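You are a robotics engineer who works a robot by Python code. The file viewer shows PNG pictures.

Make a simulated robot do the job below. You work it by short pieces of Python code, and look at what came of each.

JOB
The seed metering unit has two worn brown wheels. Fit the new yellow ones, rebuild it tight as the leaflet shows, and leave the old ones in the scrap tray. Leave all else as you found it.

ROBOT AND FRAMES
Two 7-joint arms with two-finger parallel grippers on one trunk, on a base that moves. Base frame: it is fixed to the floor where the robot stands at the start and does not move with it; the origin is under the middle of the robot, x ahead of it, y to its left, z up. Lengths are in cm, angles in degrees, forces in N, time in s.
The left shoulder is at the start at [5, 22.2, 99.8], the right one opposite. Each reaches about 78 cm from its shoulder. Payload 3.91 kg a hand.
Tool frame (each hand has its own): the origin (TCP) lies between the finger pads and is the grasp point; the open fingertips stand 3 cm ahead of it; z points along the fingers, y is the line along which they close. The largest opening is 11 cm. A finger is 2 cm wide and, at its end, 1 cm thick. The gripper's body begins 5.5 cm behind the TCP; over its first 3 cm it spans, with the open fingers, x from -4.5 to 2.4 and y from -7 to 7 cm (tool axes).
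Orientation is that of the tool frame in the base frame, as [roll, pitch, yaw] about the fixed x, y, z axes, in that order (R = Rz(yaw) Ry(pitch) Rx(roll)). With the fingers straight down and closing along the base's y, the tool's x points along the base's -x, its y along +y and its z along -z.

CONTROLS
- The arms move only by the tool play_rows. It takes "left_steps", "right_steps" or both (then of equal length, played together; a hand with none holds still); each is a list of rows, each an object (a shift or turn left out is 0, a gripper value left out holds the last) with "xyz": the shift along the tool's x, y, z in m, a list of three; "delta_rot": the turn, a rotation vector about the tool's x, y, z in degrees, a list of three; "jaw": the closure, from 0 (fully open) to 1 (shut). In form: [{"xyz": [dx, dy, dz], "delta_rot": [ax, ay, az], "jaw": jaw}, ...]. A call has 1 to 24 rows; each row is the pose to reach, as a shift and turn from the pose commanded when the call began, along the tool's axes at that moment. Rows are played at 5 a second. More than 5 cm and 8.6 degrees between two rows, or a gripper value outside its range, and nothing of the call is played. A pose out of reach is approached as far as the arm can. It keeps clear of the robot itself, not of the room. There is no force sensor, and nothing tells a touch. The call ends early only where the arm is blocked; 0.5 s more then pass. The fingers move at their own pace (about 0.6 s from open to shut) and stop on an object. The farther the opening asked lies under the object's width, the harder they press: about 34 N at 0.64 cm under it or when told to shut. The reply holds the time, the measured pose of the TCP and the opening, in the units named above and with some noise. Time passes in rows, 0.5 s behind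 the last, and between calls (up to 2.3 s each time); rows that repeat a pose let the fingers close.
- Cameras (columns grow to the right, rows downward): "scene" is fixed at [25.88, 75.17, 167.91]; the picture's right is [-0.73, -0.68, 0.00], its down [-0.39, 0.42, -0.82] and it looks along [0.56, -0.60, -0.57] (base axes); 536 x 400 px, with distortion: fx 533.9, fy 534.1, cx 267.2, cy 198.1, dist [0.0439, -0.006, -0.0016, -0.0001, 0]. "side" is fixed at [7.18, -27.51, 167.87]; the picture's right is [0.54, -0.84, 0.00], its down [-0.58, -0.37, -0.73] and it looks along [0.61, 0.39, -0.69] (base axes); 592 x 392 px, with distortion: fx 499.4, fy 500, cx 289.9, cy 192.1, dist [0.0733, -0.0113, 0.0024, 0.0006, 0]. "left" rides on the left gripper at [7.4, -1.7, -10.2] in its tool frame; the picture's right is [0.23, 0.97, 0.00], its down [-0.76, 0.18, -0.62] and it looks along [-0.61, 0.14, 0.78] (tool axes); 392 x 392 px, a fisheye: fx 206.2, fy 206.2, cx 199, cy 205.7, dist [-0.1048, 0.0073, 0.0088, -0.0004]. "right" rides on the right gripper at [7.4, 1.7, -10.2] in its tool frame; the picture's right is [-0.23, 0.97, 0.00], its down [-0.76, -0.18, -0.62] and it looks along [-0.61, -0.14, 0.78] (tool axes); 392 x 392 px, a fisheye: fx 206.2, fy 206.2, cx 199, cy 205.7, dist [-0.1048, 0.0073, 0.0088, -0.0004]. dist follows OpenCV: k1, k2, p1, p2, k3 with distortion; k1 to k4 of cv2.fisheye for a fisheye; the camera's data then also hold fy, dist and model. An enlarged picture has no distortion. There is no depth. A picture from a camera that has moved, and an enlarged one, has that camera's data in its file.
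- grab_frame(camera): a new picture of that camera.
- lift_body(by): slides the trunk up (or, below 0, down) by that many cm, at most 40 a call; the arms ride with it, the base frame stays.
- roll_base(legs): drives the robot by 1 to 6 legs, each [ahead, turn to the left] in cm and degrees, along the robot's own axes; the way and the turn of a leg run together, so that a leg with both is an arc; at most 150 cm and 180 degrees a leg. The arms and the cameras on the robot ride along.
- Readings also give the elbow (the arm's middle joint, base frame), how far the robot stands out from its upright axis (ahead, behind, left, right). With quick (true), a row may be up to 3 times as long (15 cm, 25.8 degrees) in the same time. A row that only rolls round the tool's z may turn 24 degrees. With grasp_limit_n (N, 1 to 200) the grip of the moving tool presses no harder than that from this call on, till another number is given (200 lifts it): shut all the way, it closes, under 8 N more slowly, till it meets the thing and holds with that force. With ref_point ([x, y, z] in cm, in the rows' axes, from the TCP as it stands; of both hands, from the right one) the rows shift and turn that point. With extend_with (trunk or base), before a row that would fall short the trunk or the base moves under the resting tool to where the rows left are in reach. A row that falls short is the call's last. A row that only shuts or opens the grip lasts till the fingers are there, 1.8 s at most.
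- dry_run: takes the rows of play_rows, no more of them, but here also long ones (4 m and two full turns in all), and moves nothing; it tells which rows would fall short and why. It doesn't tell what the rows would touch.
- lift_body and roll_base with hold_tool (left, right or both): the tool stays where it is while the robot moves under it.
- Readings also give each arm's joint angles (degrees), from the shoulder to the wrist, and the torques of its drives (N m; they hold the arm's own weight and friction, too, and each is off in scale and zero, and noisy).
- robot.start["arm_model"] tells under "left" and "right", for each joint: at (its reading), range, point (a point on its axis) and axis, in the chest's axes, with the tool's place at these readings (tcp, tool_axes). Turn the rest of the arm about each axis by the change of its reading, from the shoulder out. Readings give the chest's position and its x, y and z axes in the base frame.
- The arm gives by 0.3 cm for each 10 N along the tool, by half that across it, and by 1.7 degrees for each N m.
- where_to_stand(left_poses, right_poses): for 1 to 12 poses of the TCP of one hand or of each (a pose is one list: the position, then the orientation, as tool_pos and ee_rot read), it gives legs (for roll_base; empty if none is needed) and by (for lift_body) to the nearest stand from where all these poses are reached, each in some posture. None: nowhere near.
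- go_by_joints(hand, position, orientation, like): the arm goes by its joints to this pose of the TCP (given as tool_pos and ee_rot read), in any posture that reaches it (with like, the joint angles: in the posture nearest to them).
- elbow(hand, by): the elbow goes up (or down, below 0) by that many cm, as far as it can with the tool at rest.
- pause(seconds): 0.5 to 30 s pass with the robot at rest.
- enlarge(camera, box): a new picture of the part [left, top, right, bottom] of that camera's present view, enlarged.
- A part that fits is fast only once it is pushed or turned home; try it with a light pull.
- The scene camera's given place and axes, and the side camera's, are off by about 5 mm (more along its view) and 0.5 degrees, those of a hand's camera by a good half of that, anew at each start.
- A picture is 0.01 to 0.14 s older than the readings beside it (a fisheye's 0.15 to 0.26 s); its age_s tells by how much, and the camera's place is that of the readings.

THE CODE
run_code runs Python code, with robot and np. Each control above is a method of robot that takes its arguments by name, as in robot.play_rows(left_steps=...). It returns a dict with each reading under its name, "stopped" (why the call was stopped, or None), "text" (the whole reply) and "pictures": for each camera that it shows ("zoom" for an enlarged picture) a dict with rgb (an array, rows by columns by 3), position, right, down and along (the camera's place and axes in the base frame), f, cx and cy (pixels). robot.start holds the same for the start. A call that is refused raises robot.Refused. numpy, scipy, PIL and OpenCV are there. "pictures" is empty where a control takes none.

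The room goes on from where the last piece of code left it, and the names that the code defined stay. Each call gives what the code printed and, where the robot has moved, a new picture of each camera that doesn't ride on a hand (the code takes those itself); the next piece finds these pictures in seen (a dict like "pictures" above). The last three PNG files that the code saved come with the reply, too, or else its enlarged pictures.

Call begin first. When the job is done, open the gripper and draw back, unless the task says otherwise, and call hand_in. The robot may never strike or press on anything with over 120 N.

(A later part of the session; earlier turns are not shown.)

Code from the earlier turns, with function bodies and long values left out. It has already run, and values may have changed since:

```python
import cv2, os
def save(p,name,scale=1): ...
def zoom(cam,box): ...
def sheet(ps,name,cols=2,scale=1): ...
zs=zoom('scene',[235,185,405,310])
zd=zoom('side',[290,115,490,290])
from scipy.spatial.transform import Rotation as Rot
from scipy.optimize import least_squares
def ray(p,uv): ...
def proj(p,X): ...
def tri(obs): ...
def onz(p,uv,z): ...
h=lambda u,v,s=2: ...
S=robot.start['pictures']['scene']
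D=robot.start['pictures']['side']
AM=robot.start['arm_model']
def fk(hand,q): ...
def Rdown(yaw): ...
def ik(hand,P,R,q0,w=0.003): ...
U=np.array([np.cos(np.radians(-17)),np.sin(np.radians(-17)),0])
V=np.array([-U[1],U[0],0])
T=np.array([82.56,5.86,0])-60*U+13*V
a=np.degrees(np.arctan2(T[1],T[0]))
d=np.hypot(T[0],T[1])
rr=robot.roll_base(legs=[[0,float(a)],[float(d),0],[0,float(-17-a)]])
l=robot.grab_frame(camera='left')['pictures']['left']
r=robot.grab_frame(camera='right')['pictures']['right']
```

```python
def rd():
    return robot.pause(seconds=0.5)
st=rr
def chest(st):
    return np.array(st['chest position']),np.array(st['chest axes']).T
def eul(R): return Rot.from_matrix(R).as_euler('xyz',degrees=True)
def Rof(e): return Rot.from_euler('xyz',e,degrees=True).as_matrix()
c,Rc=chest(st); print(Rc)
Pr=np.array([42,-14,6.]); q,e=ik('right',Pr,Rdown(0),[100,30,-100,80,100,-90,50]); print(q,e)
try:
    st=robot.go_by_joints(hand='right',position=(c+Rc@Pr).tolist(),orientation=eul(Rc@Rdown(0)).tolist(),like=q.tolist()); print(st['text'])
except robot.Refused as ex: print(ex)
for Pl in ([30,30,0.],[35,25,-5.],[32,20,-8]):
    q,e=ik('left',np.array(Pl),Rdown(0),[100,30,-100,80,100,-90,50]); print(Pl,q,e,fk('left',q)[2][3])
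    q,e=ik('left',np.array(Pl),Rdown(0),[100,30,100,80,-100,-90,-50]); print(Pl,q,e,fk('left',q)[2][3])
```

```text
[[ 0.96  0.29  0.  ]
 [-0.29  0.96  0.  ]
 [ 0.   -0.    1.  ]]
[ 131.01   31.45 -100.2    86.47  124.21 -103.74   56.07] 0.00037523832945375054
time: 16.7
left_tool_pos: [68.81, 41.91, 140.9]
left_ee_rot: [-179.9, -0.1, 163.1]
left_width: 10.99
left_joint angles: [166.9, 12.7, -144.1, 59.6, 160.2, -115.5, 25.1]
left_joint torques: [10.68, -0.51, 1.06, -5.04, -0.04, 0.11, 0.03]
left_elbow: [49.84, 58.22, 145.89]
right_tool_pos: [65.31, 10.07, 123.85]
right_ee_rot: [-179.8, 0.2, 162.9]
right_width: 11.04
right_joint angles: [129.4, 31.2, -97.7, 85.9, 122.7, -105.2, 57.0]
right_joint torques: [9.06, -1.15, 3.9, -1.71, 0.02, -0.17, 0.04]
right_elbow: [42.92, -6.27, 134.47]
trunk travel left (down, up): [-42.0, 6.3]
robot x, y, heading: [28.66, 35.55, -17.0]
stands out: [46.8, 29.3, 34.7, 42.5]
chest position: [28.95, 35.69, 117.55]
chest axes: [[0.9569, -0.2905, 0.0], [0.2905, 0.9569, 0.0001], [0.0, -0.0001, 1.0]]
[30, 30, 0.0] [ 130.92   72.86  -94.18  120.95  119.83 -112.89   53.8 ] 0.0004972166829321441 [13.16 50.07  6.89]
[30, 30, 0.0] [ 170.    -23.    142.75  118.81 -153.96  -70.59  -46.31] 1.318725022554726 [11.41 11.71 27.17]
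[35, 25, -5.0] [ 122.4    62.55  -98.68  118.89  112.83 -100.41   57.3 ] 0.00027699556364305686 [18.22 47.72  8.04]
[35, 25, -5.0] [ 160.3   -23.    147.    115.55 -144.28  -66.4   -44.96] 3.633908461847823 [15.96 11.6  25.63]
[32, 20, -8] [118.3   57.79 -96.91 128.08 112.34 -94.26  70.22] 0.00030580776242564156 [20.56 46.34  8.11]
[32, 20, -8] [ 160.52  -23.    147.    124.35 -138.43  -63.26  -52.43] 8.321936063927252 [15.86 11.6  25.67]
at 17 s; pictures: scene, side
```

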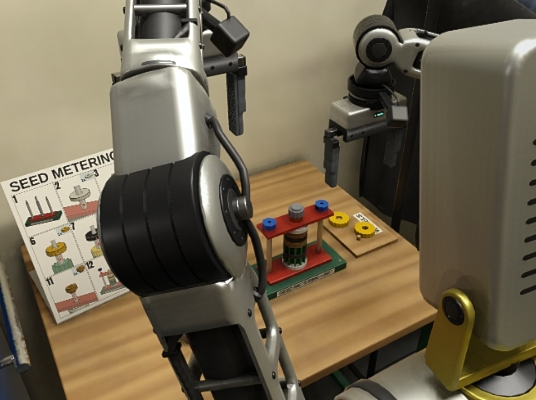

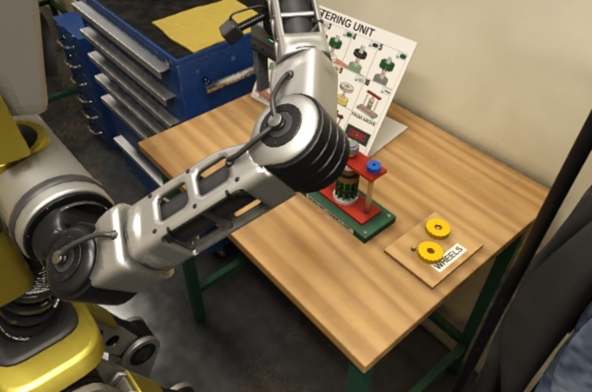

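```python
c,Rc=chest(st)
Pl=np.array([24,40,-12.]); q,e=ik('left',Pl,Rdown(0),[100,60,-100,110,100,-90,50]); print(q,e,fk('left',q)[2])
try:
    st=robot.go_by_joints(hand='left',position=(c+Rc@Pl).tolist(),orientation=eul(Rc@Rdown(0)).tolist(),like=q.tolist()); print(st['text'])
    st=robot.roll_base(legs=[[9,0]]); print(st['text'])
except robot.Refused as ex: print(ex)
l=robot.grab_frame(camera='left')['pictures']['left']; r=robot.grab_frame(camera='right')['pictures']['right']
sheet([l,r],'c.png',scale=1.5)
```

```text
[ 44.98 118.76 -41.   133.21 109.76 -81.91  21.96] 0.0004858951441677616 [[ 5.   15.78  0.  ]
 [ 5.   22.22  0.  ]
 [ 1.96 30.05  3.04]
 [-3.23 48.94 10.39]
 [ 6.02 47.25  9.76]
 [24.   39.99  7.  ]
 [24.01 39.99  1.5 ]]
time: 21.2
left_tool_pos: [63.45, 67.06, 105.54]
left_ee_rot: [179.9, 0.2, 162.9]
left_width: 10.99
left_joint angles: [45.6, 118.9, -41.8, 133.6, 109.3, -81.5, 21.8]
left_joint torques: [3.41, 7.49, 3.03, -2.21, 0.0, 0.06, 0.04]
left_elbow: [40.07, 83.48, 128.29]
right_tool_pos: [65.13, 10.14, 123.81]
right_ee_rot: [-179.8, 0.2, 162.9]
right_width: 11.04
right_joint angles: [128.3, 31.5, -96.1, 86.2, 121.8, -105.9, 57.7]
right_joint torques: [8.57, -0.74, 4.3, -1.63, -0.03, -0.07, -0.03]
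right_elbow: [42.92, -6.24, 134.13]
trunk travel left (down, up): [-42.0, 6.3]
robot x, y, heading: [28.66, 35.55, -17.0]
stands out: [46.7, 29.3, 55.8, 42.6]
chest position: [28.84, 35.69, 117.67]
chest axes: [[0.9569, -0.2906, 0.0002], [0.2906, 0.9569, 0.0], [-0.0002, 0.0, 1.0]]
time: 22.6
left_tool_pos: [72.32, 64.23, 105.44]
left_ee_rot: [-180.0, 0.0, 163.0]
left_width: 10.99
left_joint angles: [45.3, 118.4, -41.5, 133.2, 109.3, -81.9, 21.9]
left_joint torques: [2.88, 8.08, 3.16, -2.2, -0.04, 0.05, 0.03]
left_elbow: [48.74, 81.16, 127.99]
right_tool_pos: [74.21, 7.45, 123.74]
right_ee_rot: [-179.9, 0.0, 163.1]
right_width: 11.04
right_joint angles: [128.2, 31.5, -96.1, 86.1, 121.9, -105.8, 57.5]
right_joint torques: [8.52, -0.81, 3.73, -1.58, -0.1, -0.01, -0.01]
right_elbow: [52.05, -8.98, 134.0]
trunk travel left (down, up): [-41.9, 6.3]
robot x, y, heading: [37.65, 32.96, -16.6]
stands out: [46.9, 29.3, 55.9, 42.6]
chest position: [37.72, 32.92, 117.81]
chest axes: [[0.9574, -0.2889, -0.0005], [0.2889, 0.9574, 0.0], [0.0005, -0.0001, 1.0]]
at 23 s; pictures: scene, side, c.png
```

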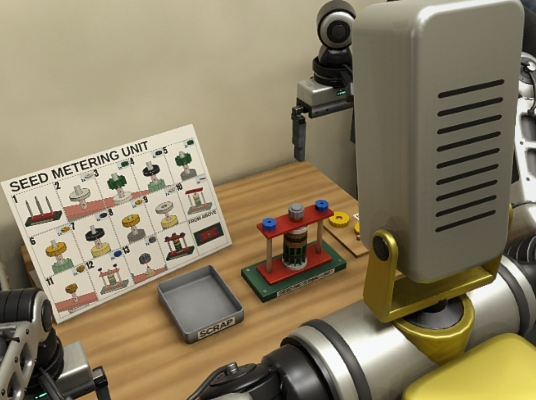

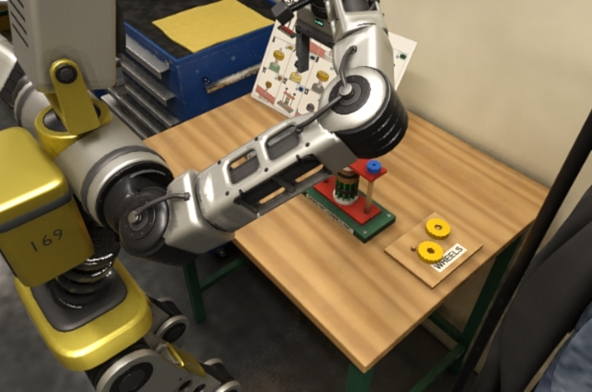

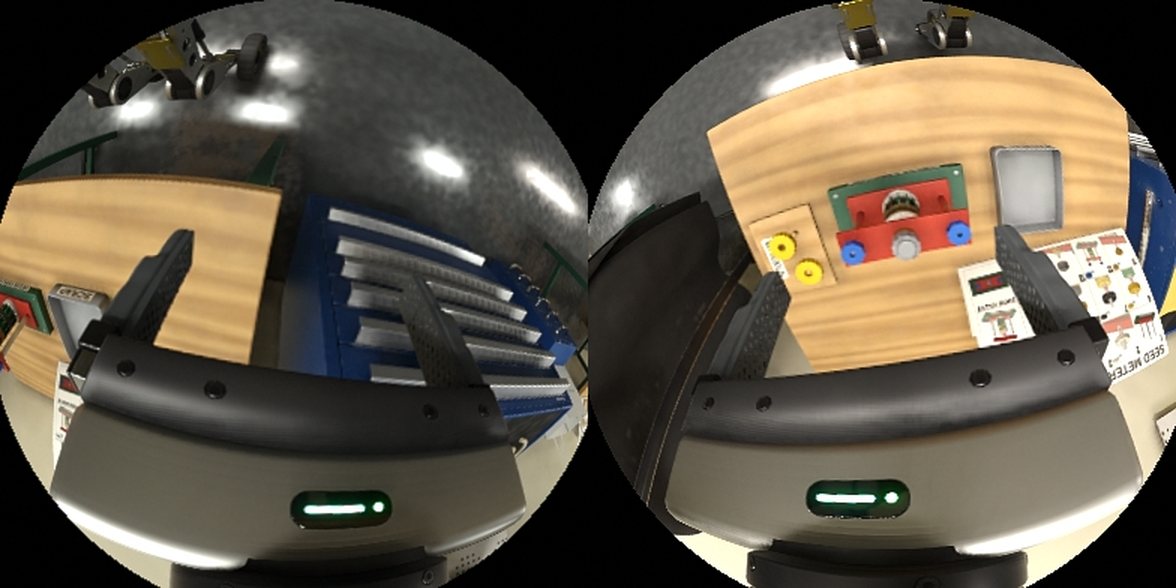

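```python
O=np.array([82.56,5.86,0.]); YW=-16.9
RW=Rot.from_euler('z',YW,degrees=True).as_matrix(); U,V=RW[:,0],RW[:,1]
def W(u,v,z): return O+u*U+v*V+np.array([0,0,z])
def toW(P): return (np.asarray(P)-O)@RW
def RD(yaw): return Rdown(yaw+YW)
def meas(st,hand): return np.array(st[hand+'_tool_pos'],float),Rof(st[hand+'_ee_rot'])
cmd={}; JAW={'left':0.,'right':0.}
def avg(hand,n=4):
    global st
    Ps=[];Rs=[];ws=[]
    for i in range(n):
        st=rd(); P,R=meas(st,hand); Ps.append(P);Rs.append(R);ws.append(st[hand+'_width'])
    return np.mean(Ps,0),Rot.from_matrix(Rs).mean().as_matrix(),np.std(Ps,0),np.mean(ws)
def sync(hand,n=6):
    P,R,s,w=avg(hand,n); cmd[hand]=(P,R); return s
def yawof(R):
    x=-R[:,0]; return (np.degrees(np.arctan2(x[1],x[0]))-YW+130)%360-130
def status(hand='right'):
    P,R=meas(st,hand); Pc,Rc=cmd[hand]
    return f"{hand} W={toW(P)} yaw={yawof(R):.1f} err={(P-Pc)@RW} rerr={np.degrees(Rot.from_matrix(R@Rc.T).as_rotvec())@RW} w={st[hand+'_width']} q7={st[hand+'_joint angles'][6]} t7={st[hand+'_joint torques'][6]} stop={st['stopped']}"
class Stop(Exception): pass
def play(hand,poses,**kw):
    """poses: list of (P,R,jaw or None), absolute"""
    global st
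    for i in range(0,len(poses),24):
        ch=poses[i:i+24]; P0,R0=cmd[hand]; rows=[]
        for P,R,j in ch:
            row={'xyz':((R0.T@(P-P0))/100).tolist(),'delta_rot':np.degrees(Rot.from_matrix(R0.T@R).as_rotvec()).tolist()}
            if j is not None: row['jaw']=float(j); JAW[hand]=float(j)
            rows.append(row)
        st=robot.play_rows(**{hand+'_steps':rows},**kw)
        cmd[hand]=(ch[-1][0].copy(),ch[-1][1].copy())
        if st['stopped']:
            print('STOPPED',st['stopped']); print(status(hand)); raise Stop(st['stopped'])
    return st
def path(P0,R0,P,R,step=3.,rstep=8.,jaw=None):
    rv=Rot.from_matrix(R0.T@R).as_rotvec()
    n=max(1,int(np.ceil(np.linalg.norm(P-P0)/step-1e-6)),int(np.ceil(np.degrees(np.linalg.norm(rv))/rstep-1e-6)))
    return [(P0+(P-P0)*k/n,R0@Rot.from_rotvec(rv*k/n).as_matrix(),jaw) for k in range(1,n+1)]
def moveto(hand,P,R=None,step=3.,rstep=8.,jaw=None,**kw):
    P0,R0=cmd[hand]
    ps=path(P0,R0,np.array(P,float),R0 if R is None else R,step,rstep,jaw)
    for i in range(0,len(ps),20): play(hand,ps[i:i+20],**kw)
CY={'right':0.}
def go(u=None,v=None,z=None,yaw=None,step=3.,rstep=8.,jaw=None,**kw):
    """right hand, fingers down, in the work frame; yaw is not wrapped"""
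    P0,R0=cmd['right']; w=toW(P0); y0=CY['right']
    w1=np.array([w[0] if u is None else u,w[1] if v is None else v,w[2] if z is None else z]); y1=y0 if yaw is None else yaw
    n=max(1,int(np.ceil(np.linalg.norm(w1-w)/step-1e-6)),int(np.ceil(abs(y1-y0)/rstep-1e-6)))
    m=max(1,min(24,int(170/max(abs(y1-y0)/n,1e-3))))
    ps=[(W(*(w+(w1-w)*k/n)),RD(y0+(y1-y0)*k/n),jaw) for k in range(1,n+1)]
    for i in range(0,n,m):
        CY['right']=y0+(y1-y0)*min(n,i+m)/n
        play('right',ps[i:i+m],**kw)
print(sync('right',8),sync('left',4)); print(status())
go(0,0,113,0); print(status()); print(st['text'])
def look(cam,X,half,asp=1.):
    p=robot.grab_frame(camera=cam)['pictures'][cam]
    u,v=proj(p,X)[0]; H,Wd=p['rgb'].shape[:2]; hw=half*Wd/H
    u=np.clip(u,hw,Wd-hw); v=np.clip(v,half,H-half)
    return zoom(cam,[u-hw,v-half,u+hw,v+half])
r=robot.grab_frame(camera='right')['pictures']['right']
z1=look('right',W(0,0,103),34); z2=look('right',W(0,6.5,102.4),34); z3=look('right',W(0,-6.5,102.4),34)
print({a:(b if a!='rgb' else b.shape) for a,b in z1.items()})
sheet([r,z1,z2,z3],'c.png',scale=1.5)
```

```text
[0. 0. 0.] [0. 0. 0.]
right W=[ -8.45  -0.91 123.76] yaw=0.1 err=[0. 0. 0.] rerr=[ 0.   -0.    0.14] w=11.04 q7=57.5 t7=0.02 stop=None
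right W=[ -0.08   0.04 113.14] yaw=0.1 err=[-0.08  0.04  0.14] rerr=[-0.   0.1  0.1] w=11.04 q7=48.7 t7=-0.01 stop=None
time: 30.2
left_tool_pos: [72.32, 64.23, 105.46]
left_ee_rot: [-180.0, 0.1, 163.0]
left_width: 10.99
left_joint angles: [45.3, 118.4, -41.6, 133.3, 109.3, -81.8, 21.9]
left_joint torques: [2.5, 7.8, 3.15, -2.27, -0.03, 0.05, 0.02]
left_elbow: [48.9, 81.02, 128.16]
right_tool_pos: [82.49, 5.92, 113.14]
right_ee_rot: [-180.0, -0.1, 163.2]
right_width: 11.04
right_joint angles: [114.5, 25.6, -101.6, 75.5, 111.4, -95.0, 48.7]
right_joint torques: [11.4, -0.05, 4.34, -0.91, -0.14, 0.08, -0.01]
right_elbow: [57.05, -7.58, 129.05]
right joints allow a turn about the tool's z of: [140.0, -220.0]
trunk travel left (down, up): [-41.9, 6.3]
robot x, y, heading: [37.69, 32.94, -16.6]
stands out: [55.5, 29.3, 55.9, 40.2]
chest position: [37.71, 32.91, 117.85]
chest axes: [[0.9574, -0.2889, 0.0001], [0.2889, 0.9574, 0.0], [-0.0001, 0.0, 1.0]]
{'position': array([ 76.08,   9.53, 123.33]), 'right': array([ 0.5 ,  0.87, -0.  ]), 'down': array([ 0.68, -0.39,  0.62]), 'along': array([ 0.54, -0.31, -0.78]), 'f': 994.8, 'cx': 190.1, 'cy': 546.5, 'age_s': 0.216, 'rgb': (392, 392, 3)}
at 30 s; pictures: scene, side, c.png
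```

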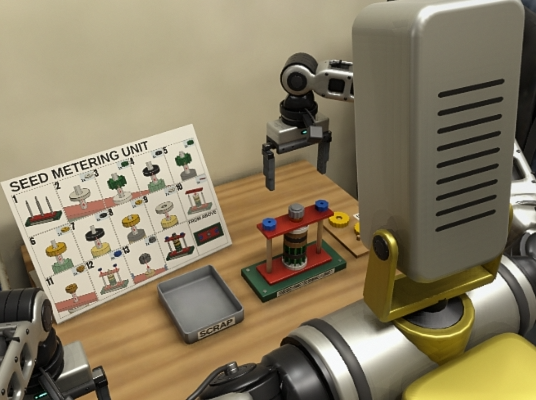

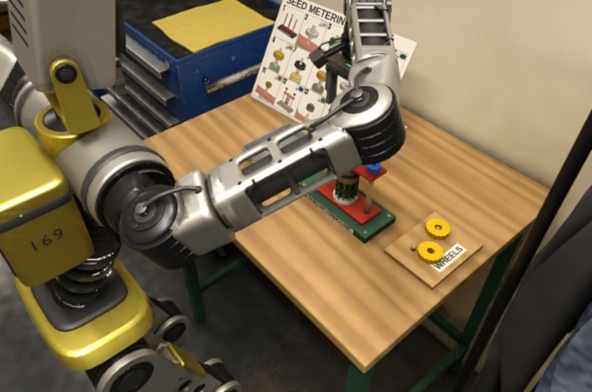

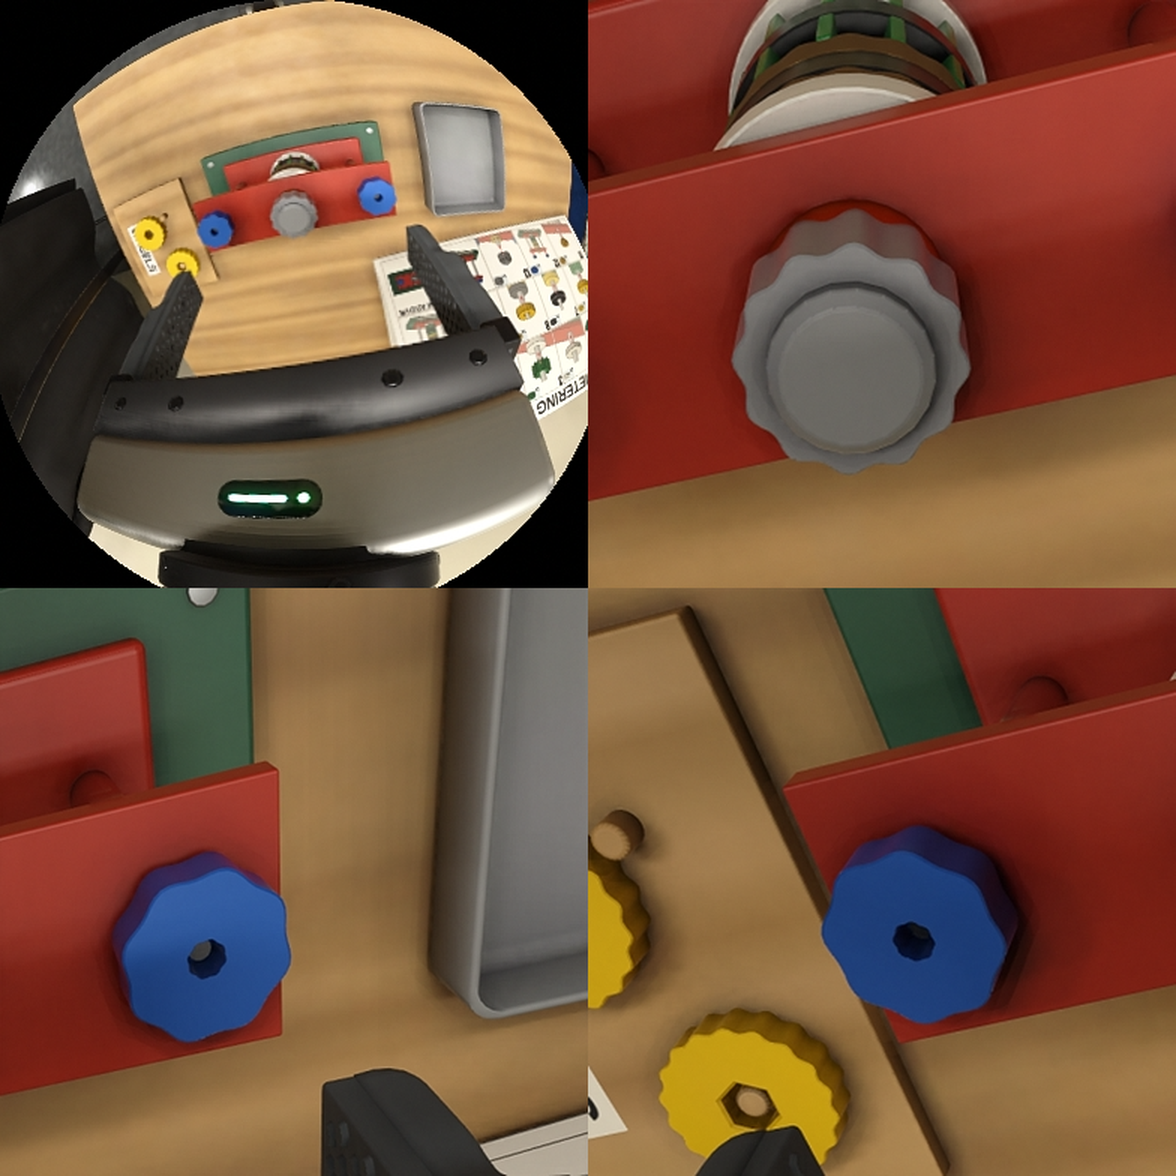

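```python
FEAT={'nutL':W(0,6.5,102.4),'nutR':W(0,-6.5,102.4),'bNL':W(-3.9,9.8,88),'bNR':W(-3.9,-9.8,88),'bFL':W(3.9,9.8,88),'bFR':W(3.9,-9.8,88),'cap':W(0,0,104)}
def snap(cam,X,half):
    hand=cam
    p=robot.grab_frame(camera=cam)['pictures'][cam]
    u,v=proj(p,X)[0]; H,Wd=p['rgb'].shape[:2]; hw=half*Wd/H
    u=np.clip(u,hw,Wd-hw); v=np.clip(v,half,H-half)
    z=zoom(cam,[u-hw,v-half,u+hw,v+half]); z['cam']=cam
    if cam in cmd: z['cmd']=(cmd[cam][0].copy(),cmd[cam][1].copy()); z['meas']=meas(st,cam)
    return z
CAL=[]; ERR=[]
def calshot():
    global st
    st=robot.pause(seconds=0.6); P,R=meas(st,'right'); ERR.append(np.r_[P-cmd['right'][0],np.degrees(Rot.from_matrix(R@cmd['right'][1].T).as_rotvec())])
    print(status())
    CAL.append({k:snap('right',X,30) for k,X in FEAT.items()})
calshot()
for a in [(0,0,113,60),(0,0,113,120),(0,0,113,180),(0,0,116,90),(0,0,113,-60),(0,0,113,-110),(-5,0,111,0),(3,0,117,0),(-2,5,111,-20),(-2,-5,111,20),(0,0,113,0)]:
    go(*a); calshot()
for rv in ([0,22,0],[0,-18,0],[22,0,0],[-22,0,0]):
    Rt=RW@Rot.from_rotvec(np.radians(rv)).as_matrix()@RW.T
    moveto('right',W(0,0,102)+Rt@np.array([0,0,12.]),Rt@RD(0)); calshot()
    moveto('right',W(0,0,113),RD(0))
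print(np.mean(ERR,0),np.std(ERR,0))
```

```text
right W=[  0.11  -0.1  113.13] yaw=0.1 err=[ 0.11 -0.1   0.13] rerr=[-0.  -0.   0.1] w=11.04 q7=48.7 t7=-0.03 stop=None
right W=[ -0.06   0.06 112.99] yaw=60.1 err=[-0.06  0.06 -0.01] rerr=[ 0.09 -0.05  0.1 ] w=11.04 q7=-10.4 t7=-0.01 stop=None
right W=[ -0.26   0.06 112.78] yaw=120.0 err=[-0.26  0.06 -0.22] rerr=[ 0.01 -0.22  0.  ] w=11.04 q7=-68.8 t7=0.0 stop=None
right W=[ -0.17   0.05 112.98] yaw=180.1 err=[-0.17  0.05 -0.02] rerr=[ 0.2 -0.1  0.1] w=11.04 q7=-128.8 t7=0.01 stop=None
right W=[ -0.15  -0.03 116.08] yaw=90.0 err=[-0.15 -0.03  0.08] rerr=[ 0.1 -0.1 -0. ] w=11.04 q7=-41.0 t7=0.01 stop=None
right W=[ -0.01  -0.01 112.94] yaw=-59.8 err=[-0.01 -0.01 -0.06] rerr=[-0.12 -0.19  0.2 ] w=11.04 q7=107.2 t7=-0.09 stop=None
right W=[ -0.01   0.03 112.91] yaw=-110.1 err=[-0.01  0.03 -0.09] rerr=[ 0.06 -0.13 -0.1 ] w=11.04 q7=155.6 t7=-0.06 stop=None
right W=[ -5.22   0.08 111.04] yaw=0.1 err=[-0.22  0.08  0.04] rerr=[0.1 0.  0.1] w=11.04 q7=58.2 t7=0.02 stop=None
right W=[  2.74   0.03 117.01] yaw=0.2 err=[-0.26  0.03  0.01] rerr=[ 0.  -0.1  0.2] w=11.04 q7=41.3 t7=0.03 stop=None
right W=[ -2.18   5.08 110.97] yaw=-20.0 err=[-0.18  0.08 -0.03] rerr=[-0.15  0.16  0.  ] w=11.04 q7=76.3 t7=-0.03 stop=None
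right W=[ -2.13  -4.94 110.86] yaw=20.0 err=[-0.13  0.06 -0.14] rerr=[ 0.25  0.2  -0.  ] w=11.04 q7=28.7 t7=-0.01 stop=None
right W=[ -0.2    0.12 113.11] yaw=-0.1 err=[-0.2   0.12  0.11] rerr=[-0.  -0.2 -0.1] w=11.04 q7=49.0 t7=-0.01 stop=None
right W=[  3.82   0.22 113.31] yaw=0.0 err=[-0.67  0.22  0.18] rerr=[-0.  -2.8 -0. ] w=11.04 q7=22.7 t7=-0.05 stop=None
right W=[ -4.4   -0.01 113.11] yaw=-0.1 err=[-0.69 -0.01 -0.3 ] rerr=[-0.  -2.9 -0.1] w=11.04 q7=65.7 t7=-0.06 stop=None
right W=[ -0.82  -4.84 113.06] yaw=-0.2 err=[-0.82 -0.34 -0.07] rerr=[-0.1 -2.8 -0.2] w=11.04 q7=36.1 t7=0.0 stop=None
right W=[ -0.71   4.49 113.05] yaw=0.0 err=[-0.71 -0.01 -0.08] rerr=[-0.  -2.8 -0. ] w=11.04 q7=51.9 t7=-0.02 stop=None
[-0.26  0.1  -0.03 -0.19 -0.73  0.02] [0.27 0.12 0.12 0.39 1.14 0.11]
at 71 s; pictures: scene, side, 310_zoom.png, 312_zoom.png, 314_zoom.png
```

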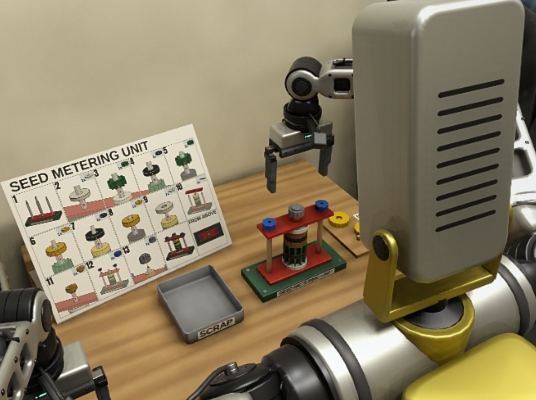

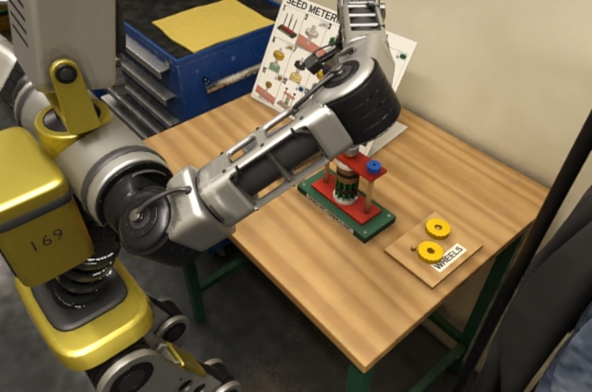

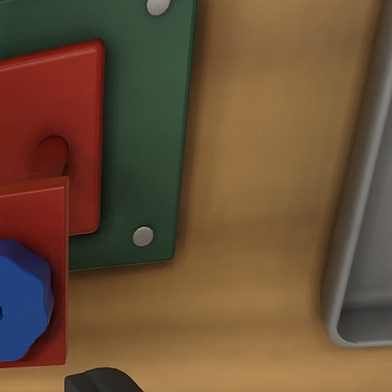

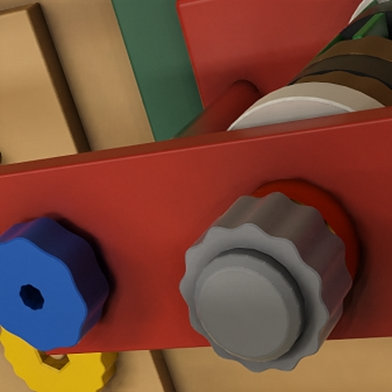

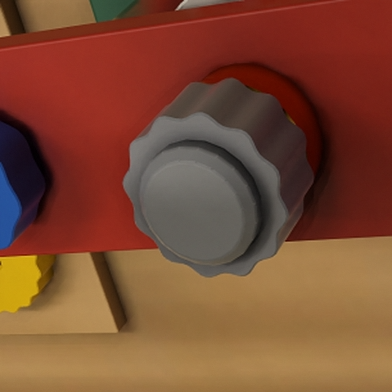

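```python
def reset(hand,P,R):
    global st
    st=robot.go_by_joints(hand=hand,position=np.asarray(P).tolist(),orientation=eul(R).tolist(),like=st[hand+'_joint angles']); cmd[hand]=(np.array(P,float),R.copy())
reset('right',W(0,0,114),RD(0)); CY['right']=0.; print(status())
def rect(p,cu,cv,z,half=3.,res=0.02):
    """top view of plane z: picture up = +u (away from robot), picture left = +v"""
    n=int(round(2*half/res)); g=(np.arange(n)-(n-1)/2)*res
    vv,uu=np.meshgrid(cv-g,cu-g)
    X=O+uu.reshape(-1,1)*U+vv.reshape(-1,1)*V+np.array([0,0,z])
    m=proj(p,X).reshape(n,n,2).astype(np.float32)
    return cv2.remap(np.asarray(p['rgb']).astype(np.uint8),m[...,0],m[...,1],cv2.INTER_CUBIC),uu,vv
from scipy import ndimage as ndi
def det(p,k):
    w=toW(FEAT[k]); im,uu,vv=rect(p,w[0],w[1],w[2],1.6,0.02); f=im.astype(float); R_,G_,B_=f[...,0],f[...,1],f[...,2]
    if k.startswith('nut'):
        blue=(B_>R_+25)&(B_>G_+15)
        if blue.sum()<3000: return None,im
        lev=np.median(B_[blue]); m=~(blue&(B_>0.72*lev)); A=(0.15,0.45)
    else:
        green=(G_>R_*1.25+4)
        if green.sum()<3000: return None,im
        m=~green&(f.sum(2)>150); A=(0.25,0.6)
    m=ndi.binary_opening(m,iterations=2); lab,n=ndi.label(m); best=None
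    for i in range(1,n+1):
        c=ndi.binary_fill_holes(lab==i); a=c.sum()*4e-4
        if A[0]<a<A[1] and not(c[0].any() or c[-1].any() or c[:,0].any() or c[:,-1].any()):
            u,v=uu[c].mean(),vv[c].mean(); rr_=np.sqrt(((uu[c]-u)**2+(vv[c]-v)**2).mean()*2*np.pi/a)
            if rr_<1.04: best=(u,v,a); im=im.copy(); im[c^ndi.binary_erosion(c)]=[255,255,0]
    if best is None: return None,im
    return proj(p,W(best[0],best[1],w[2]))[0],im
OBS=[];ims=[]
for i,cs in enumerate(CAL):
    for k in FEAT:
        if k=='cap': continue
        uv,im=det(cs[k],k); ims.append(cv2.resize(im,(100,100),interpolation=cv2.INTER_AREA))
        if uv is not None: OBS.append((i,k,uv))
print(len(OBS)); sheet(ims,'c.png',cols=12)
```

```text
right W=[  0.07   0.   114.08] yaw=0.0 err=[0.07 0.   0.08] rerr=[ 0.1 -0.1  0. ] w=11.04 q7=45.2 t7=-0.02 stop=None
58
at 72 s; pictures: scene, side, c.png
```

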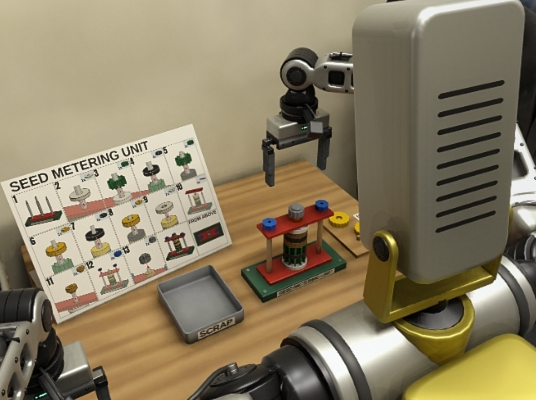

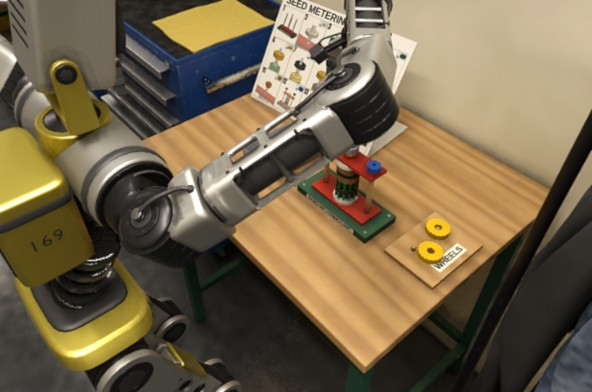

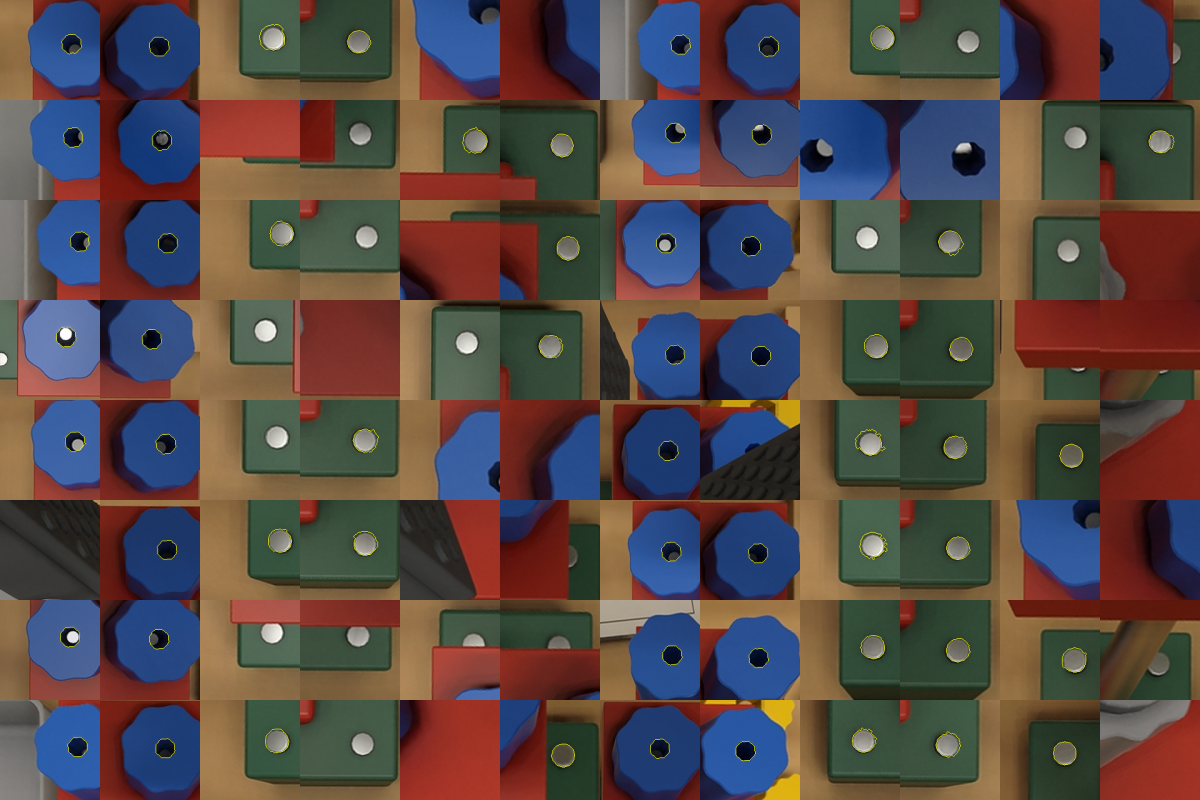

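```python
def det(p,k,X=None):
    w=toW(FEAT[k] if X is None else X); im,uu,vv=rect(p,w[0],w[1],w[2],1.6,0.02); f=im.astype(float); R_,G_,B_=f[...,0],f[...,1],f[...,2]
    if k.startswith('nut'):
        blue=(B_>R_+25)&(B_>G_+15)
        if blue.sum()<3000: return None,im
        lev=np.median(B_[blue]); m=~(blue&(B_>0.72*lev))|(R_>np.median(R_[blue])+45); A=(0.15,0.45)
    else:
        green=(G_>R_*1.12+4)&(G_>B_)
        if green.sum()<2500: return None,im
        m=~((G_-R_)>0.5*np.median((G_-R_)[green])); A=(0.25,0.6)
    m=ndi.binary_opening(m,iterations=2); lab,n=ndi.label(m); best=None
    for i in range(1,n+1):
        c=ndi.binary_fill_holes(lab==i); a=c.sum()*4e-4
        if A[0]<a<A[1] and not(c[0].any() or c[-1].any() or c[:,0].any() or c[:,-1].any()):
            u,v=uu[c].mean(),vv[c].mean(); rr_=np.sqrt(((uu[c]-u)**2+(vv[c]-v)**2).mean()*2*np.pi/a)
            if rr_<1.02: best=(u,v,a); im=im.copy(); im[c^ndi.binary_erosion(c)]=[255,255,0]
    if best is None: return None,im
    return proj(p,W(best[0],best[1],w[2]))[0],im
OBS=[]
for i,cs in enumerate(CAL):
    for k in FEAT:
        if k=='cap': continue
        uv,im=det(cs[k],k)
        if uv is not None: OBS.append((i,k,uv))
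print(len(OBS))
# nominal mount from picture data
p=robot.start['pictures']['right']; P0,R0=meas(robot.start,'right')
tn=[];Rn=[]
for cs in CAL:
    p=cs['nutL']; P0,R0=p['meas']; tn.append(R0.T@(p['position']-P0)); Rn.append(R0.T@np.stack([p['right'],p['down'],p['along']],1))
print(np.mean(tn,0),np.std(tn,0)); tN=np.mean(tn,0); RN=Rot.from_matrix(Rn).mean().as_matrix(); print(RN)
keys=['nutL','nutR','bNL','bNR','bFL','bFR']
def camfor(p,P,R,tc,Rc):
    q=dict(p); q['position']=P+R@tc; M=R@Rc; q['right'],q['down'],q['along']=M[:,0],M[:,1],M[:,2]; return q
N=len(CAL)
def res(x,show=False):
    tc=tN+x[:3]; Rc=RN@Rot.from_rotvec(np.radians(x[3:6])).as_matrix(); X=x[6:24].reshape(6,3); off=x[24:30]; dp=x[30:].reshape(N,6); out=[]
    Ps=[]
    for i in range(N):
        p=CAL[i]['nutL']
        if i<12: P,R=p['cmd']; P=P+off[:3]; R=Rot.from_rotvec(np.radians(off[3:])).as_matrix()@R; out+=list(dp[i,:3]/0.03)+list(dp[i,3:]/0.06)
        else: P,R=p['meas']
        P=P+dp[i,:3]; R=Rot.from_rotvec(np.radians(dp[i,3:])).as_matrix()@R; Ps.append((P,R))
        Pm,Rm=p['meas']; out+=list((P-Pm)/0.08)+list(np.degrees(Rot.from_matrix(R@Rm.T).as_rotvec())/0.11)
    e=[]
    for i,k,uv in OBS:
        e+=list((proj(camfor(CAL[i][k],*Ps[i],tc,Rc),X[keys.index(k)])[0]-uv)/0.7)
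    if show: print('rms px',np.std(e)*.7, 'dp',dp[:12].std(0)); print(np.round(np.c_[dp[:12,:3]@RW,dp[:12,3:]@RW],3))
    return np.r_[out,e,x[:3]/0.3,x[3:6]/0.3]
x0=np.r_[np.zeros(6),np.concatenate([FEAT[k] for k in keys]),np.zeros(6+6*N)]
s=least_squares(res,x0,loss='soft_l1',f_scale=2); res(s.x,True)
cov=np.linalg.inv(s.jac.T@s.jac); sd=np.sqrt(np.diag(cov))
print('mount',s.x[:6],sd[:6],'off',s.x[24:30])
for j,k in enumerate(keys): print(k,toW(s.x[6+3*j:9+3*j]),sd[6+3*j:9+3*j])
```

```text
68
[  7.33   1.69 -10.27] [0.09 0.09 0.09]
[[-0.23 -0.76 -0.61]
 [ 0.97 -0.18 -0.14]
 [ 0.   -0.62  0.78]]
rms px 0.34909755800091835 dp [0.06 0.06 0.04 0.08 0.07 0.05]
[[ 0.16 -0.11  0.07 -0.02 -0.03 -0.02]
 [ 0.07 -0.01  0.02 -0.    0.01  0.03]
 [-0.05 -0.03 -0.1  -0.01 -0.05  0.01]
 [-0.01  0.02  0.01  0.07  0.    0.06]
 [ 0.04 -0.   -0.01  0.02 -0.04 -0.02]
 [ 0.02 -0.06  0.03 -0.19 -0.07  0.07]
 [ 0.03 -0.02  0.01 -0.03 -0.07 -0.1 ]
 [-0.05  0.01 -0.    0.01  0.05  0.02]
 [-0.14  0.01 -0.04  0.01  0.06  0.04]
 [-0.05  0.02 -0.02 -0.07  0.2  -0.03]
 [-0.02  0.01 -0.04  0.12  0.06 -0.02]
 [ 0.02  0.08  0.05  0.02 -0.03 -0.06]]
mount [ 0.15  0.03  0.23 -0.23  0.22 -0.1 ] [0.04 0.03 0.13 0.06 0.1  0.12] off [-0.13  0.08  0.    0.03 -0.07  0.05]
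nutL [  0.28   6.   101.53] [0.03 0.03 0.12]
nutR [  0.26  -7.01 101.5 ] [0.03 0.03 0.12]
bNL [-3.51  9.31 86.8 ] [0.04 0.05 0.15]
bNR [ -3.54 -10.33  86.75] [0.04 0.05 0.15]
bFL [ 4.11  9.31 86.8 ] [0.05 0.04 0.16]
bFR [  4.08 -10.34  86.75] [0.04 0.05 0.17]
at 72 s; pictures: none, as the robot has not moved
```

```python
def res2(x,sc,sm):
    tc=tN+x[:3]; Rc=RN@Rot.from_rotvec(np.radians(x[3:6])).as_matrix(); X=x[6:24].reshape(6,3); off=x[24:30]; dp=x[30:].reshape(N,6); out=[]
    Ps=[]
    for i in range(N):
        p=CAL[i]['nutL']
        if i<12: P,R=p['cmd']; P=P+off[:3]; R=Rot.from_rotvec(np.radians(off[3:])).as_matrix()@R; out+=list(dp[i,:3]/sc[0])+list(dp[i,3:]/sc[1])
        else: P,R=p['meas']
        P=P+dp[i,:3]; R=Rot.from_rotvec(np.radians(dp[i,3:])).as_matrix()@R; Ps.append((P,R))
        Pm,Rm=p['meas']; out+=list((P-Pm)/sm[0])+list(np.degrees(Rot.from_matrix(R@Rm.T).as_rotvec())/sm[1])
    e=[]
    for i,k,uv in OBS:
        e+=list((proj(camfor(CAL[i][k],*Ps[i],tc,Rc),X[keys.index(k)])[0]-uv)/0.4)
    res2.Ps=Ps
    return np.r_[out,e,x[:3]/0.3,x[3:6]/0.3]
s2=least_squares(res2,s.x,args=((0.1,0.12),(0.1,0.12)),loss='soft_l1',f_scale=2); res2(s2.x,(0.1,0.12),(0.1,0.12))
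A=[]
for i in range(N):
    P,R=res2.Ps[i]; Pm,Rm=CAL[i]['nutL']['meas']; Pc,Rc_=CAL[i]['nutL']['cmd']
    A.append(np.r_[(P-Pc-s2.x[24:27])@RW,np.degrees(Rot.from_matrix(R@Rc_.T).as_rotvec())@RW,(P-Pm)@RW,np.degrees(Rot.from_matrix(R@Rm.T).as_rotvec())@RW])
A=np.array(A); print(A); print(A[:12].std(0))
print('mount',s2.x[:6])
for j,k in enumerate(keys): print(k,toW(s2.x[6+3*j:9+3*j]))
for i in range(6):
    st=robot.pause(seconds=1.0); print(st['time'],st['right_tool_pos'],st['right_ee_rot'],st['chest position'],st['right_joint angles'],st['right_joint torques'])
```

```text
[[ 0.16 -0.11  0.1   0.05 -0.1   0.01 -0.1   0.03 -0.02  0.05 -0.1  -0.09]
 [ 0.09 -0.02  0.02  0.08  0.03  0.12  0.01 -0.05  0.03 -0.01  0.08  0.02]
 [-0.1  -0.05 -0.14  0.08 -0.22  0.07  0.02 -0.07  0.08  0.07 -0.    0.07]
 [-0.01  0.    0.02  0.14 -0.07  0.14  0.02 -0.01  0.04 -0.06  0.03  0.03]
 [ 0.04 -0.   -0.03  0.08 -0.1   0.02  0.04  0.07 -0.11 -0.02 -0.    0.02]
 [ 0.03 -0.03  0.06 -0.18 -0.14  0.15 -0.11  0.01  0.13 -0.05  0.04 -0.05]
 [ 0.04 -0.02  0.04  0.02 -0.16 -0.12 -0.09 -0.01  0.13 -0.04 -0.03 -0.02]
 [-0.09  0.01  0.01  0.06 -0.01  0.12 -0.01 -0.04 -0.03 -0.04 -0.01  0.02]
 [-0.13  0.03 -0.07  0.04  0.01  0.11 -0.01  0.04 -0.08  0.04  0.11 -0.09]
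 [-0.04  0.07 -0.03 -0.07  0.19  0.01 -0.01  0.02 -0.    0.09  0.03  0.01]
 [-0.01 -0.02 -0.08  0.25  0.01  0.05 -0.03 -0.04  0.06  0.   -0.18  0.04]
 [ 0.01  0.12  0.1   0.   -0.09 -0.05  0.07  0.04 -0.01  0.    0.11  0.05]
 [-0.49  0.17  0.12  0.   -2.82  0.05  0.04 -0.01 -0.07 -0.   -0.02  0.05]
 [-0.55 -0.1  -0.28 -0.05 -2.84 -0.1  -0.01 -0.06  0.02 -0.05  0.06 -0.  ]
 [-0.58 -0.28 -0.14 -0.14 -2.93 -0.19  0.1   0.1  -0.07 -0.03 -0.13  0.01]
 [-0.45 -0.04 -0.17  0.08 -2.84 -0.11  0.11 -0.   -0.09  0.09 -0.04 -0.11]]
[0.08 0.05 0.07 0.1  0.1  0.08 0.05 0.04 0.07 0.05 0.08 0.05]
mount [ 0.19  0.01  0.13 -0.24  0.26 -0.13]
nutL [  0.28   6.02 101.53]
nutR [  0.27  -7.05 101.52]
bNL [-3.52  9.35 86.73]
bNR [ -3.54 -10.37  86.72]
bFL [ 4.13  9.34 86.73]
bFR [  4.11 -10.38  86.75]
73.1 [82.63, 5.85, 114.03] [179.9, 0.3, 163.1] [37.78, 33.07, 117.76] [122.6, 23.2, -113.6, 74.6, 120.8, -89.4, 45.2] [10.82, -0.32, 3.78, -1.88, -0.02, -0.03, -0.02]
74.1 [82.63, 5.85, 114.03] [179.9, 0.2, 163.0] [37.78, 33.07, 117.76] [122.6, 23.2, -113.6, 74.6, 120.8, -89.4, 45.2] [10.55, -0.62, 4.18, -1.67, -0.06, -0.03, -0.05]
75.1 [82.63, 5.85, 114.03] [179.9, 0.2, 163.0] [37.78, 33.07, 117.76] [122.6, 23.2, -113.6, 74.6, 120.8, -89.4, 45.2] [10.79, -0.16, 4.13, -1.76, 0.01, -0.07, -0.05]
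76.1 [82.63, 5.85, 114.03] [179.9, 0.2, 163.0] [37.78, 33.07, 117.76] [122.6, 23.2, -113.6, 74.6, 120.8, -89.4, 45.2] [10.67, -0.34, 3.85, -1.62, -0.05, -0.02, 0.01]
77.1 [82.63, 5.85, 114.03] [179.9, 0.2, 163.0] [37.78, 33.07, 117.76] [122.6, 23.2, -113.6, 74.6, 120.8, -89.4, 45.2] [10.99, -0.94, 4.1, -1.67, -0.04, -0.09, -0.06]
78.1 [82.63, 5.85, 114.03] [179.9, 0.2, 163.0] [37.78, 33.07, 117.76] [122.6, 23.2, -113.6, 74.6, 120.8, -89.4, 45.2] [10.32, -0.54, 3.92, -1.69, -0.03, 0.0, 0.01]
at 78 s; pictures: scene, side
```

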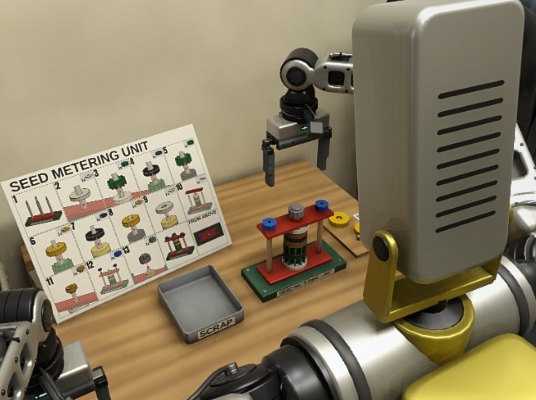

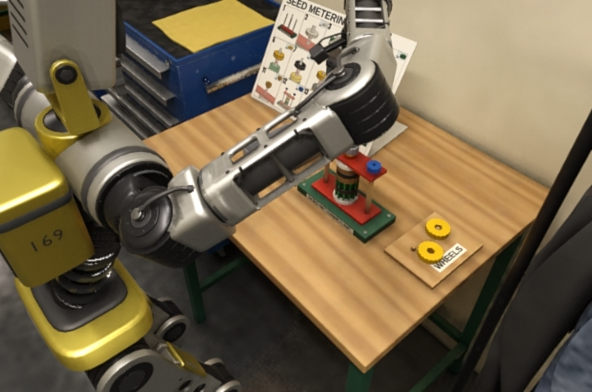

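```python
xm=(s.x+s2.x)/2
MOUNT={'right':(tN+xm[:3],RN@Rot.from_rotvec(np.radians(xm[3:6])).as_matrix())}
PTS={k:xm[6+3*j:9+3*j].copy() for j,k in enumerate(keys)}
O=np.r_[np.mean([PTS[k][:2] for k in keys],0),0]; print(O)
for k in keys: print(k,toW(PTS[k]))
FIX={}
def fixcam(p):
    cam=p['cam']
    if cam in MOUNT:
        Pm,Rm=p['meas']; Pc,Rc=p['cmd']
        if np.linalg.norm(Pm-Pc)<0.3 and Rot.from_matrix(Rm@Rc.T).magnitude()<0.01:
            P=0.7*Pm+0.3*Pc; R=Rot.from_matrix([Rm,Rc]).mean([0.7,0.3]).as_matrix()
        else: P,R=Pm,Rm
        q=camfor(p,P,R,*MOUNT[cam]); q['tool']=(P,R); return q
    if cam in FIX:
        q=dict(p); q['position'],M=FIX[cam]; q['right'],q['down'],q['along']=M[:,0],M[:,1],M[:,2]; return q
    return p
def snap(cam,X=None,half=30):
    p=robot.grab_frame(camera=cam)['pictures'][cam]; p['cam']=cam
    if cam in cmd: p['cmd']=(cmd[cam][0].copy(),cmd[cam][1].copy()); p['meas']=meas(st,cam)
    if X is None: return fixcam(p)
    u,v=proj(fixcam(p),X)[0]; H,Wd=p['rgb'].shape[:2]; hw=half*Wd/H
    u=np.clip(u,hw,Wd-hw); v=np.clip(v,half,H-half)
    z=zoom(cam,[u-hw,v-half,u+hw,v+half]); z['cam']=cam
    if cam in cmd: z['cmd']=p['cmd']; z['meas']=p['meas']
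    return fixcam(z)
# scene / side correction
def fitfixed(cam,obs):
    p0=obs[0][0]; M0=np.stack([p0['right'],p0['down'],p0['along']],1); M0=Rot.from_matrix(M0).as_matrix(); t0=np.array(p0['position'])
    def f(x):
        M=Rot.from_rotvec(np.radians(x[3:])).as_matrix()@M0; e=[]
        for p,X,uv in obs:
            q=dict(p); q['position']=t0+x[:3]; q['right'],q['down'],q['along']=M.T
            e+=list((proj(q,X)[0]-uv)/0.7)
        return np.r_[e,x[:3]/0.6,x[3:]/0.5]
    s=least_squares(f,np.zeros(6)); print(cam,s.x,s.fun[:-6]*.7)
    FIX[cam]=(t0+s.x[:3],Rot.from_rotvec(np.radians(s.x[3:])).as_matrix()@M0)
fitfixed('scene',[(zs,PTS[k],np.array(h(*uv))) for k,uv in {'nutL':(215,234),'nutR':(548,117),'bNL':(188,670),'bFL':(80,537),'bNR':(661,476)}.items()])
fitfixed('side',[(zd,PTS[k],np.array(h(*uv))) for k,uv in {'nutL':(323,88),'nutR':(524,223),'bNL':(210,311)}.items()])
for cam in ('scene','side'):
    obs=[]
    for k in keys:
        p=snap(cam,PTS[k],33); uv,im=det(p,k,PTS[k])
        if uv is not None: obs.append((p,PTS[k],uv)); print(cam,k,uv-proj(p,PTS[k])[0])
    if len(obs)>=4: fitfixed(cam,obs)
def vplane(p,cu,cv,z0,z1,half=3.5,res=0.02,r=None):
    """elevation: plane through the axis (cu,cv), facing the camera; with r: mapped on a cylinder of that radius"""
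    C=W(cu,cv,0); d=np.array(p['position'])-C; d[2]=0; d/=np.linalg.norm(d); e=np.array([-d[1],d[0],0])
    a=np.arange(-half,half+1e-6,res); zz=np.arange(z1,z0-1e-6,-res); A_,Z_=np.meshgrid(a,zz)
    B_=np.zeros_like(A_) if r is None else np.sqrt(np.clip(r*r-A_**2,0,None))
    X=C+A_.reshape(-1,1)*e+B_.reshape(-1,1)*d+Z_.reshape(-1,1)*np.array([0,0,1.])
    m=proj(p,X).reshape(*A_.shape,2).astype(np.float32)
    im=cv2.remap(np.asarray(p['rgb']).astype(np.uint8),m[...,0],m[...,1],cv2.INTER_CUBIC)
    for z in np.arange(np.ceil(z0*2)/2,z1,0.5):
        y=int(round((z1-z)/res)); big=abs(z-round(z))<.01
        cv2.line(im,(0,y),(24 if big else 12,y),(255,255,255),1); x=len(a)//2; cv2.line(im,(x-(6 if big else 3),y),(x+(6 if big else 3),y),(0,255,255),1)
        if big: cv2.putText(im,f'{z:.0f}',(26,y+4),0,0.4,(255,255,255),1)
    for t in np.arange(-np.floor(half*2)/2,half,0.5):
        x=int(round((t+half)/res)); cv2.line(im,(x,0),(x,14 if abs(t-round(t))<.01 else 7),(255,255,255),1)
    return im
p1=snap('scene',W(0,0,100),33); p2=snap('scene',W(0,0,90),33)
sheet([vplane(p1,0,0,93,105,r=2.4),vplane(p1,0,0,93,105,r=1.5),vplane(p2,0,0,84,96,r=2.4)],'c.png',cols=3,scale=1.4)
```

```text
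[82.68  5.29  0.  ]
nutL [ -0.01   6.52 101.53]
nutR [ -0.02  -6.52 101.51]
bNL [-3.8   9.84 86.77]
bNR [-3.82 -9.84 86.74]
bFL [ 3.84  9.84 86.76]
bFR [ 3.81 -9.85 86.75]
scene [-0.37 -0.01  0.28  0.1  -0.05  0.07] [ 0.48 -0.18 -0.09 -0.18 -0.28  0.41  0.02  0.05 -0.12 -0.11]
side [-0.21 -0.04 -0.33 -0.42  0.28 -0.06] [-0.21 -0.18 -0.08  0.15  0.31  0.08]
scene nutL [0.6  0.31]
scene nutR [0.4  0.54]
scene bNL [0.66 0.32]
scene bNR [0.36 0.42]
scene bFL [0.87 0.62]
scene [-0.07  0.09 -0.03 -0.03 -0.05 -0.  ] [ 0.01  0.09 -0.04 -0.02  0.07 -0.    0.08  0.03 -0.13 -0.1 ]
side nutR [1.25 0.45]
side bNL [0.41 0.56]
side bNR [0.64 0.35]
side bFR [0.94 0.75]
side [-0.07  0.09 -0.08 -0.02 -0.06 -0.01] [-0.08 -0.07  0.11 -0.1   0.16  0.24 -0.18 -0.08]
at 78 s; pictures: c.png
```

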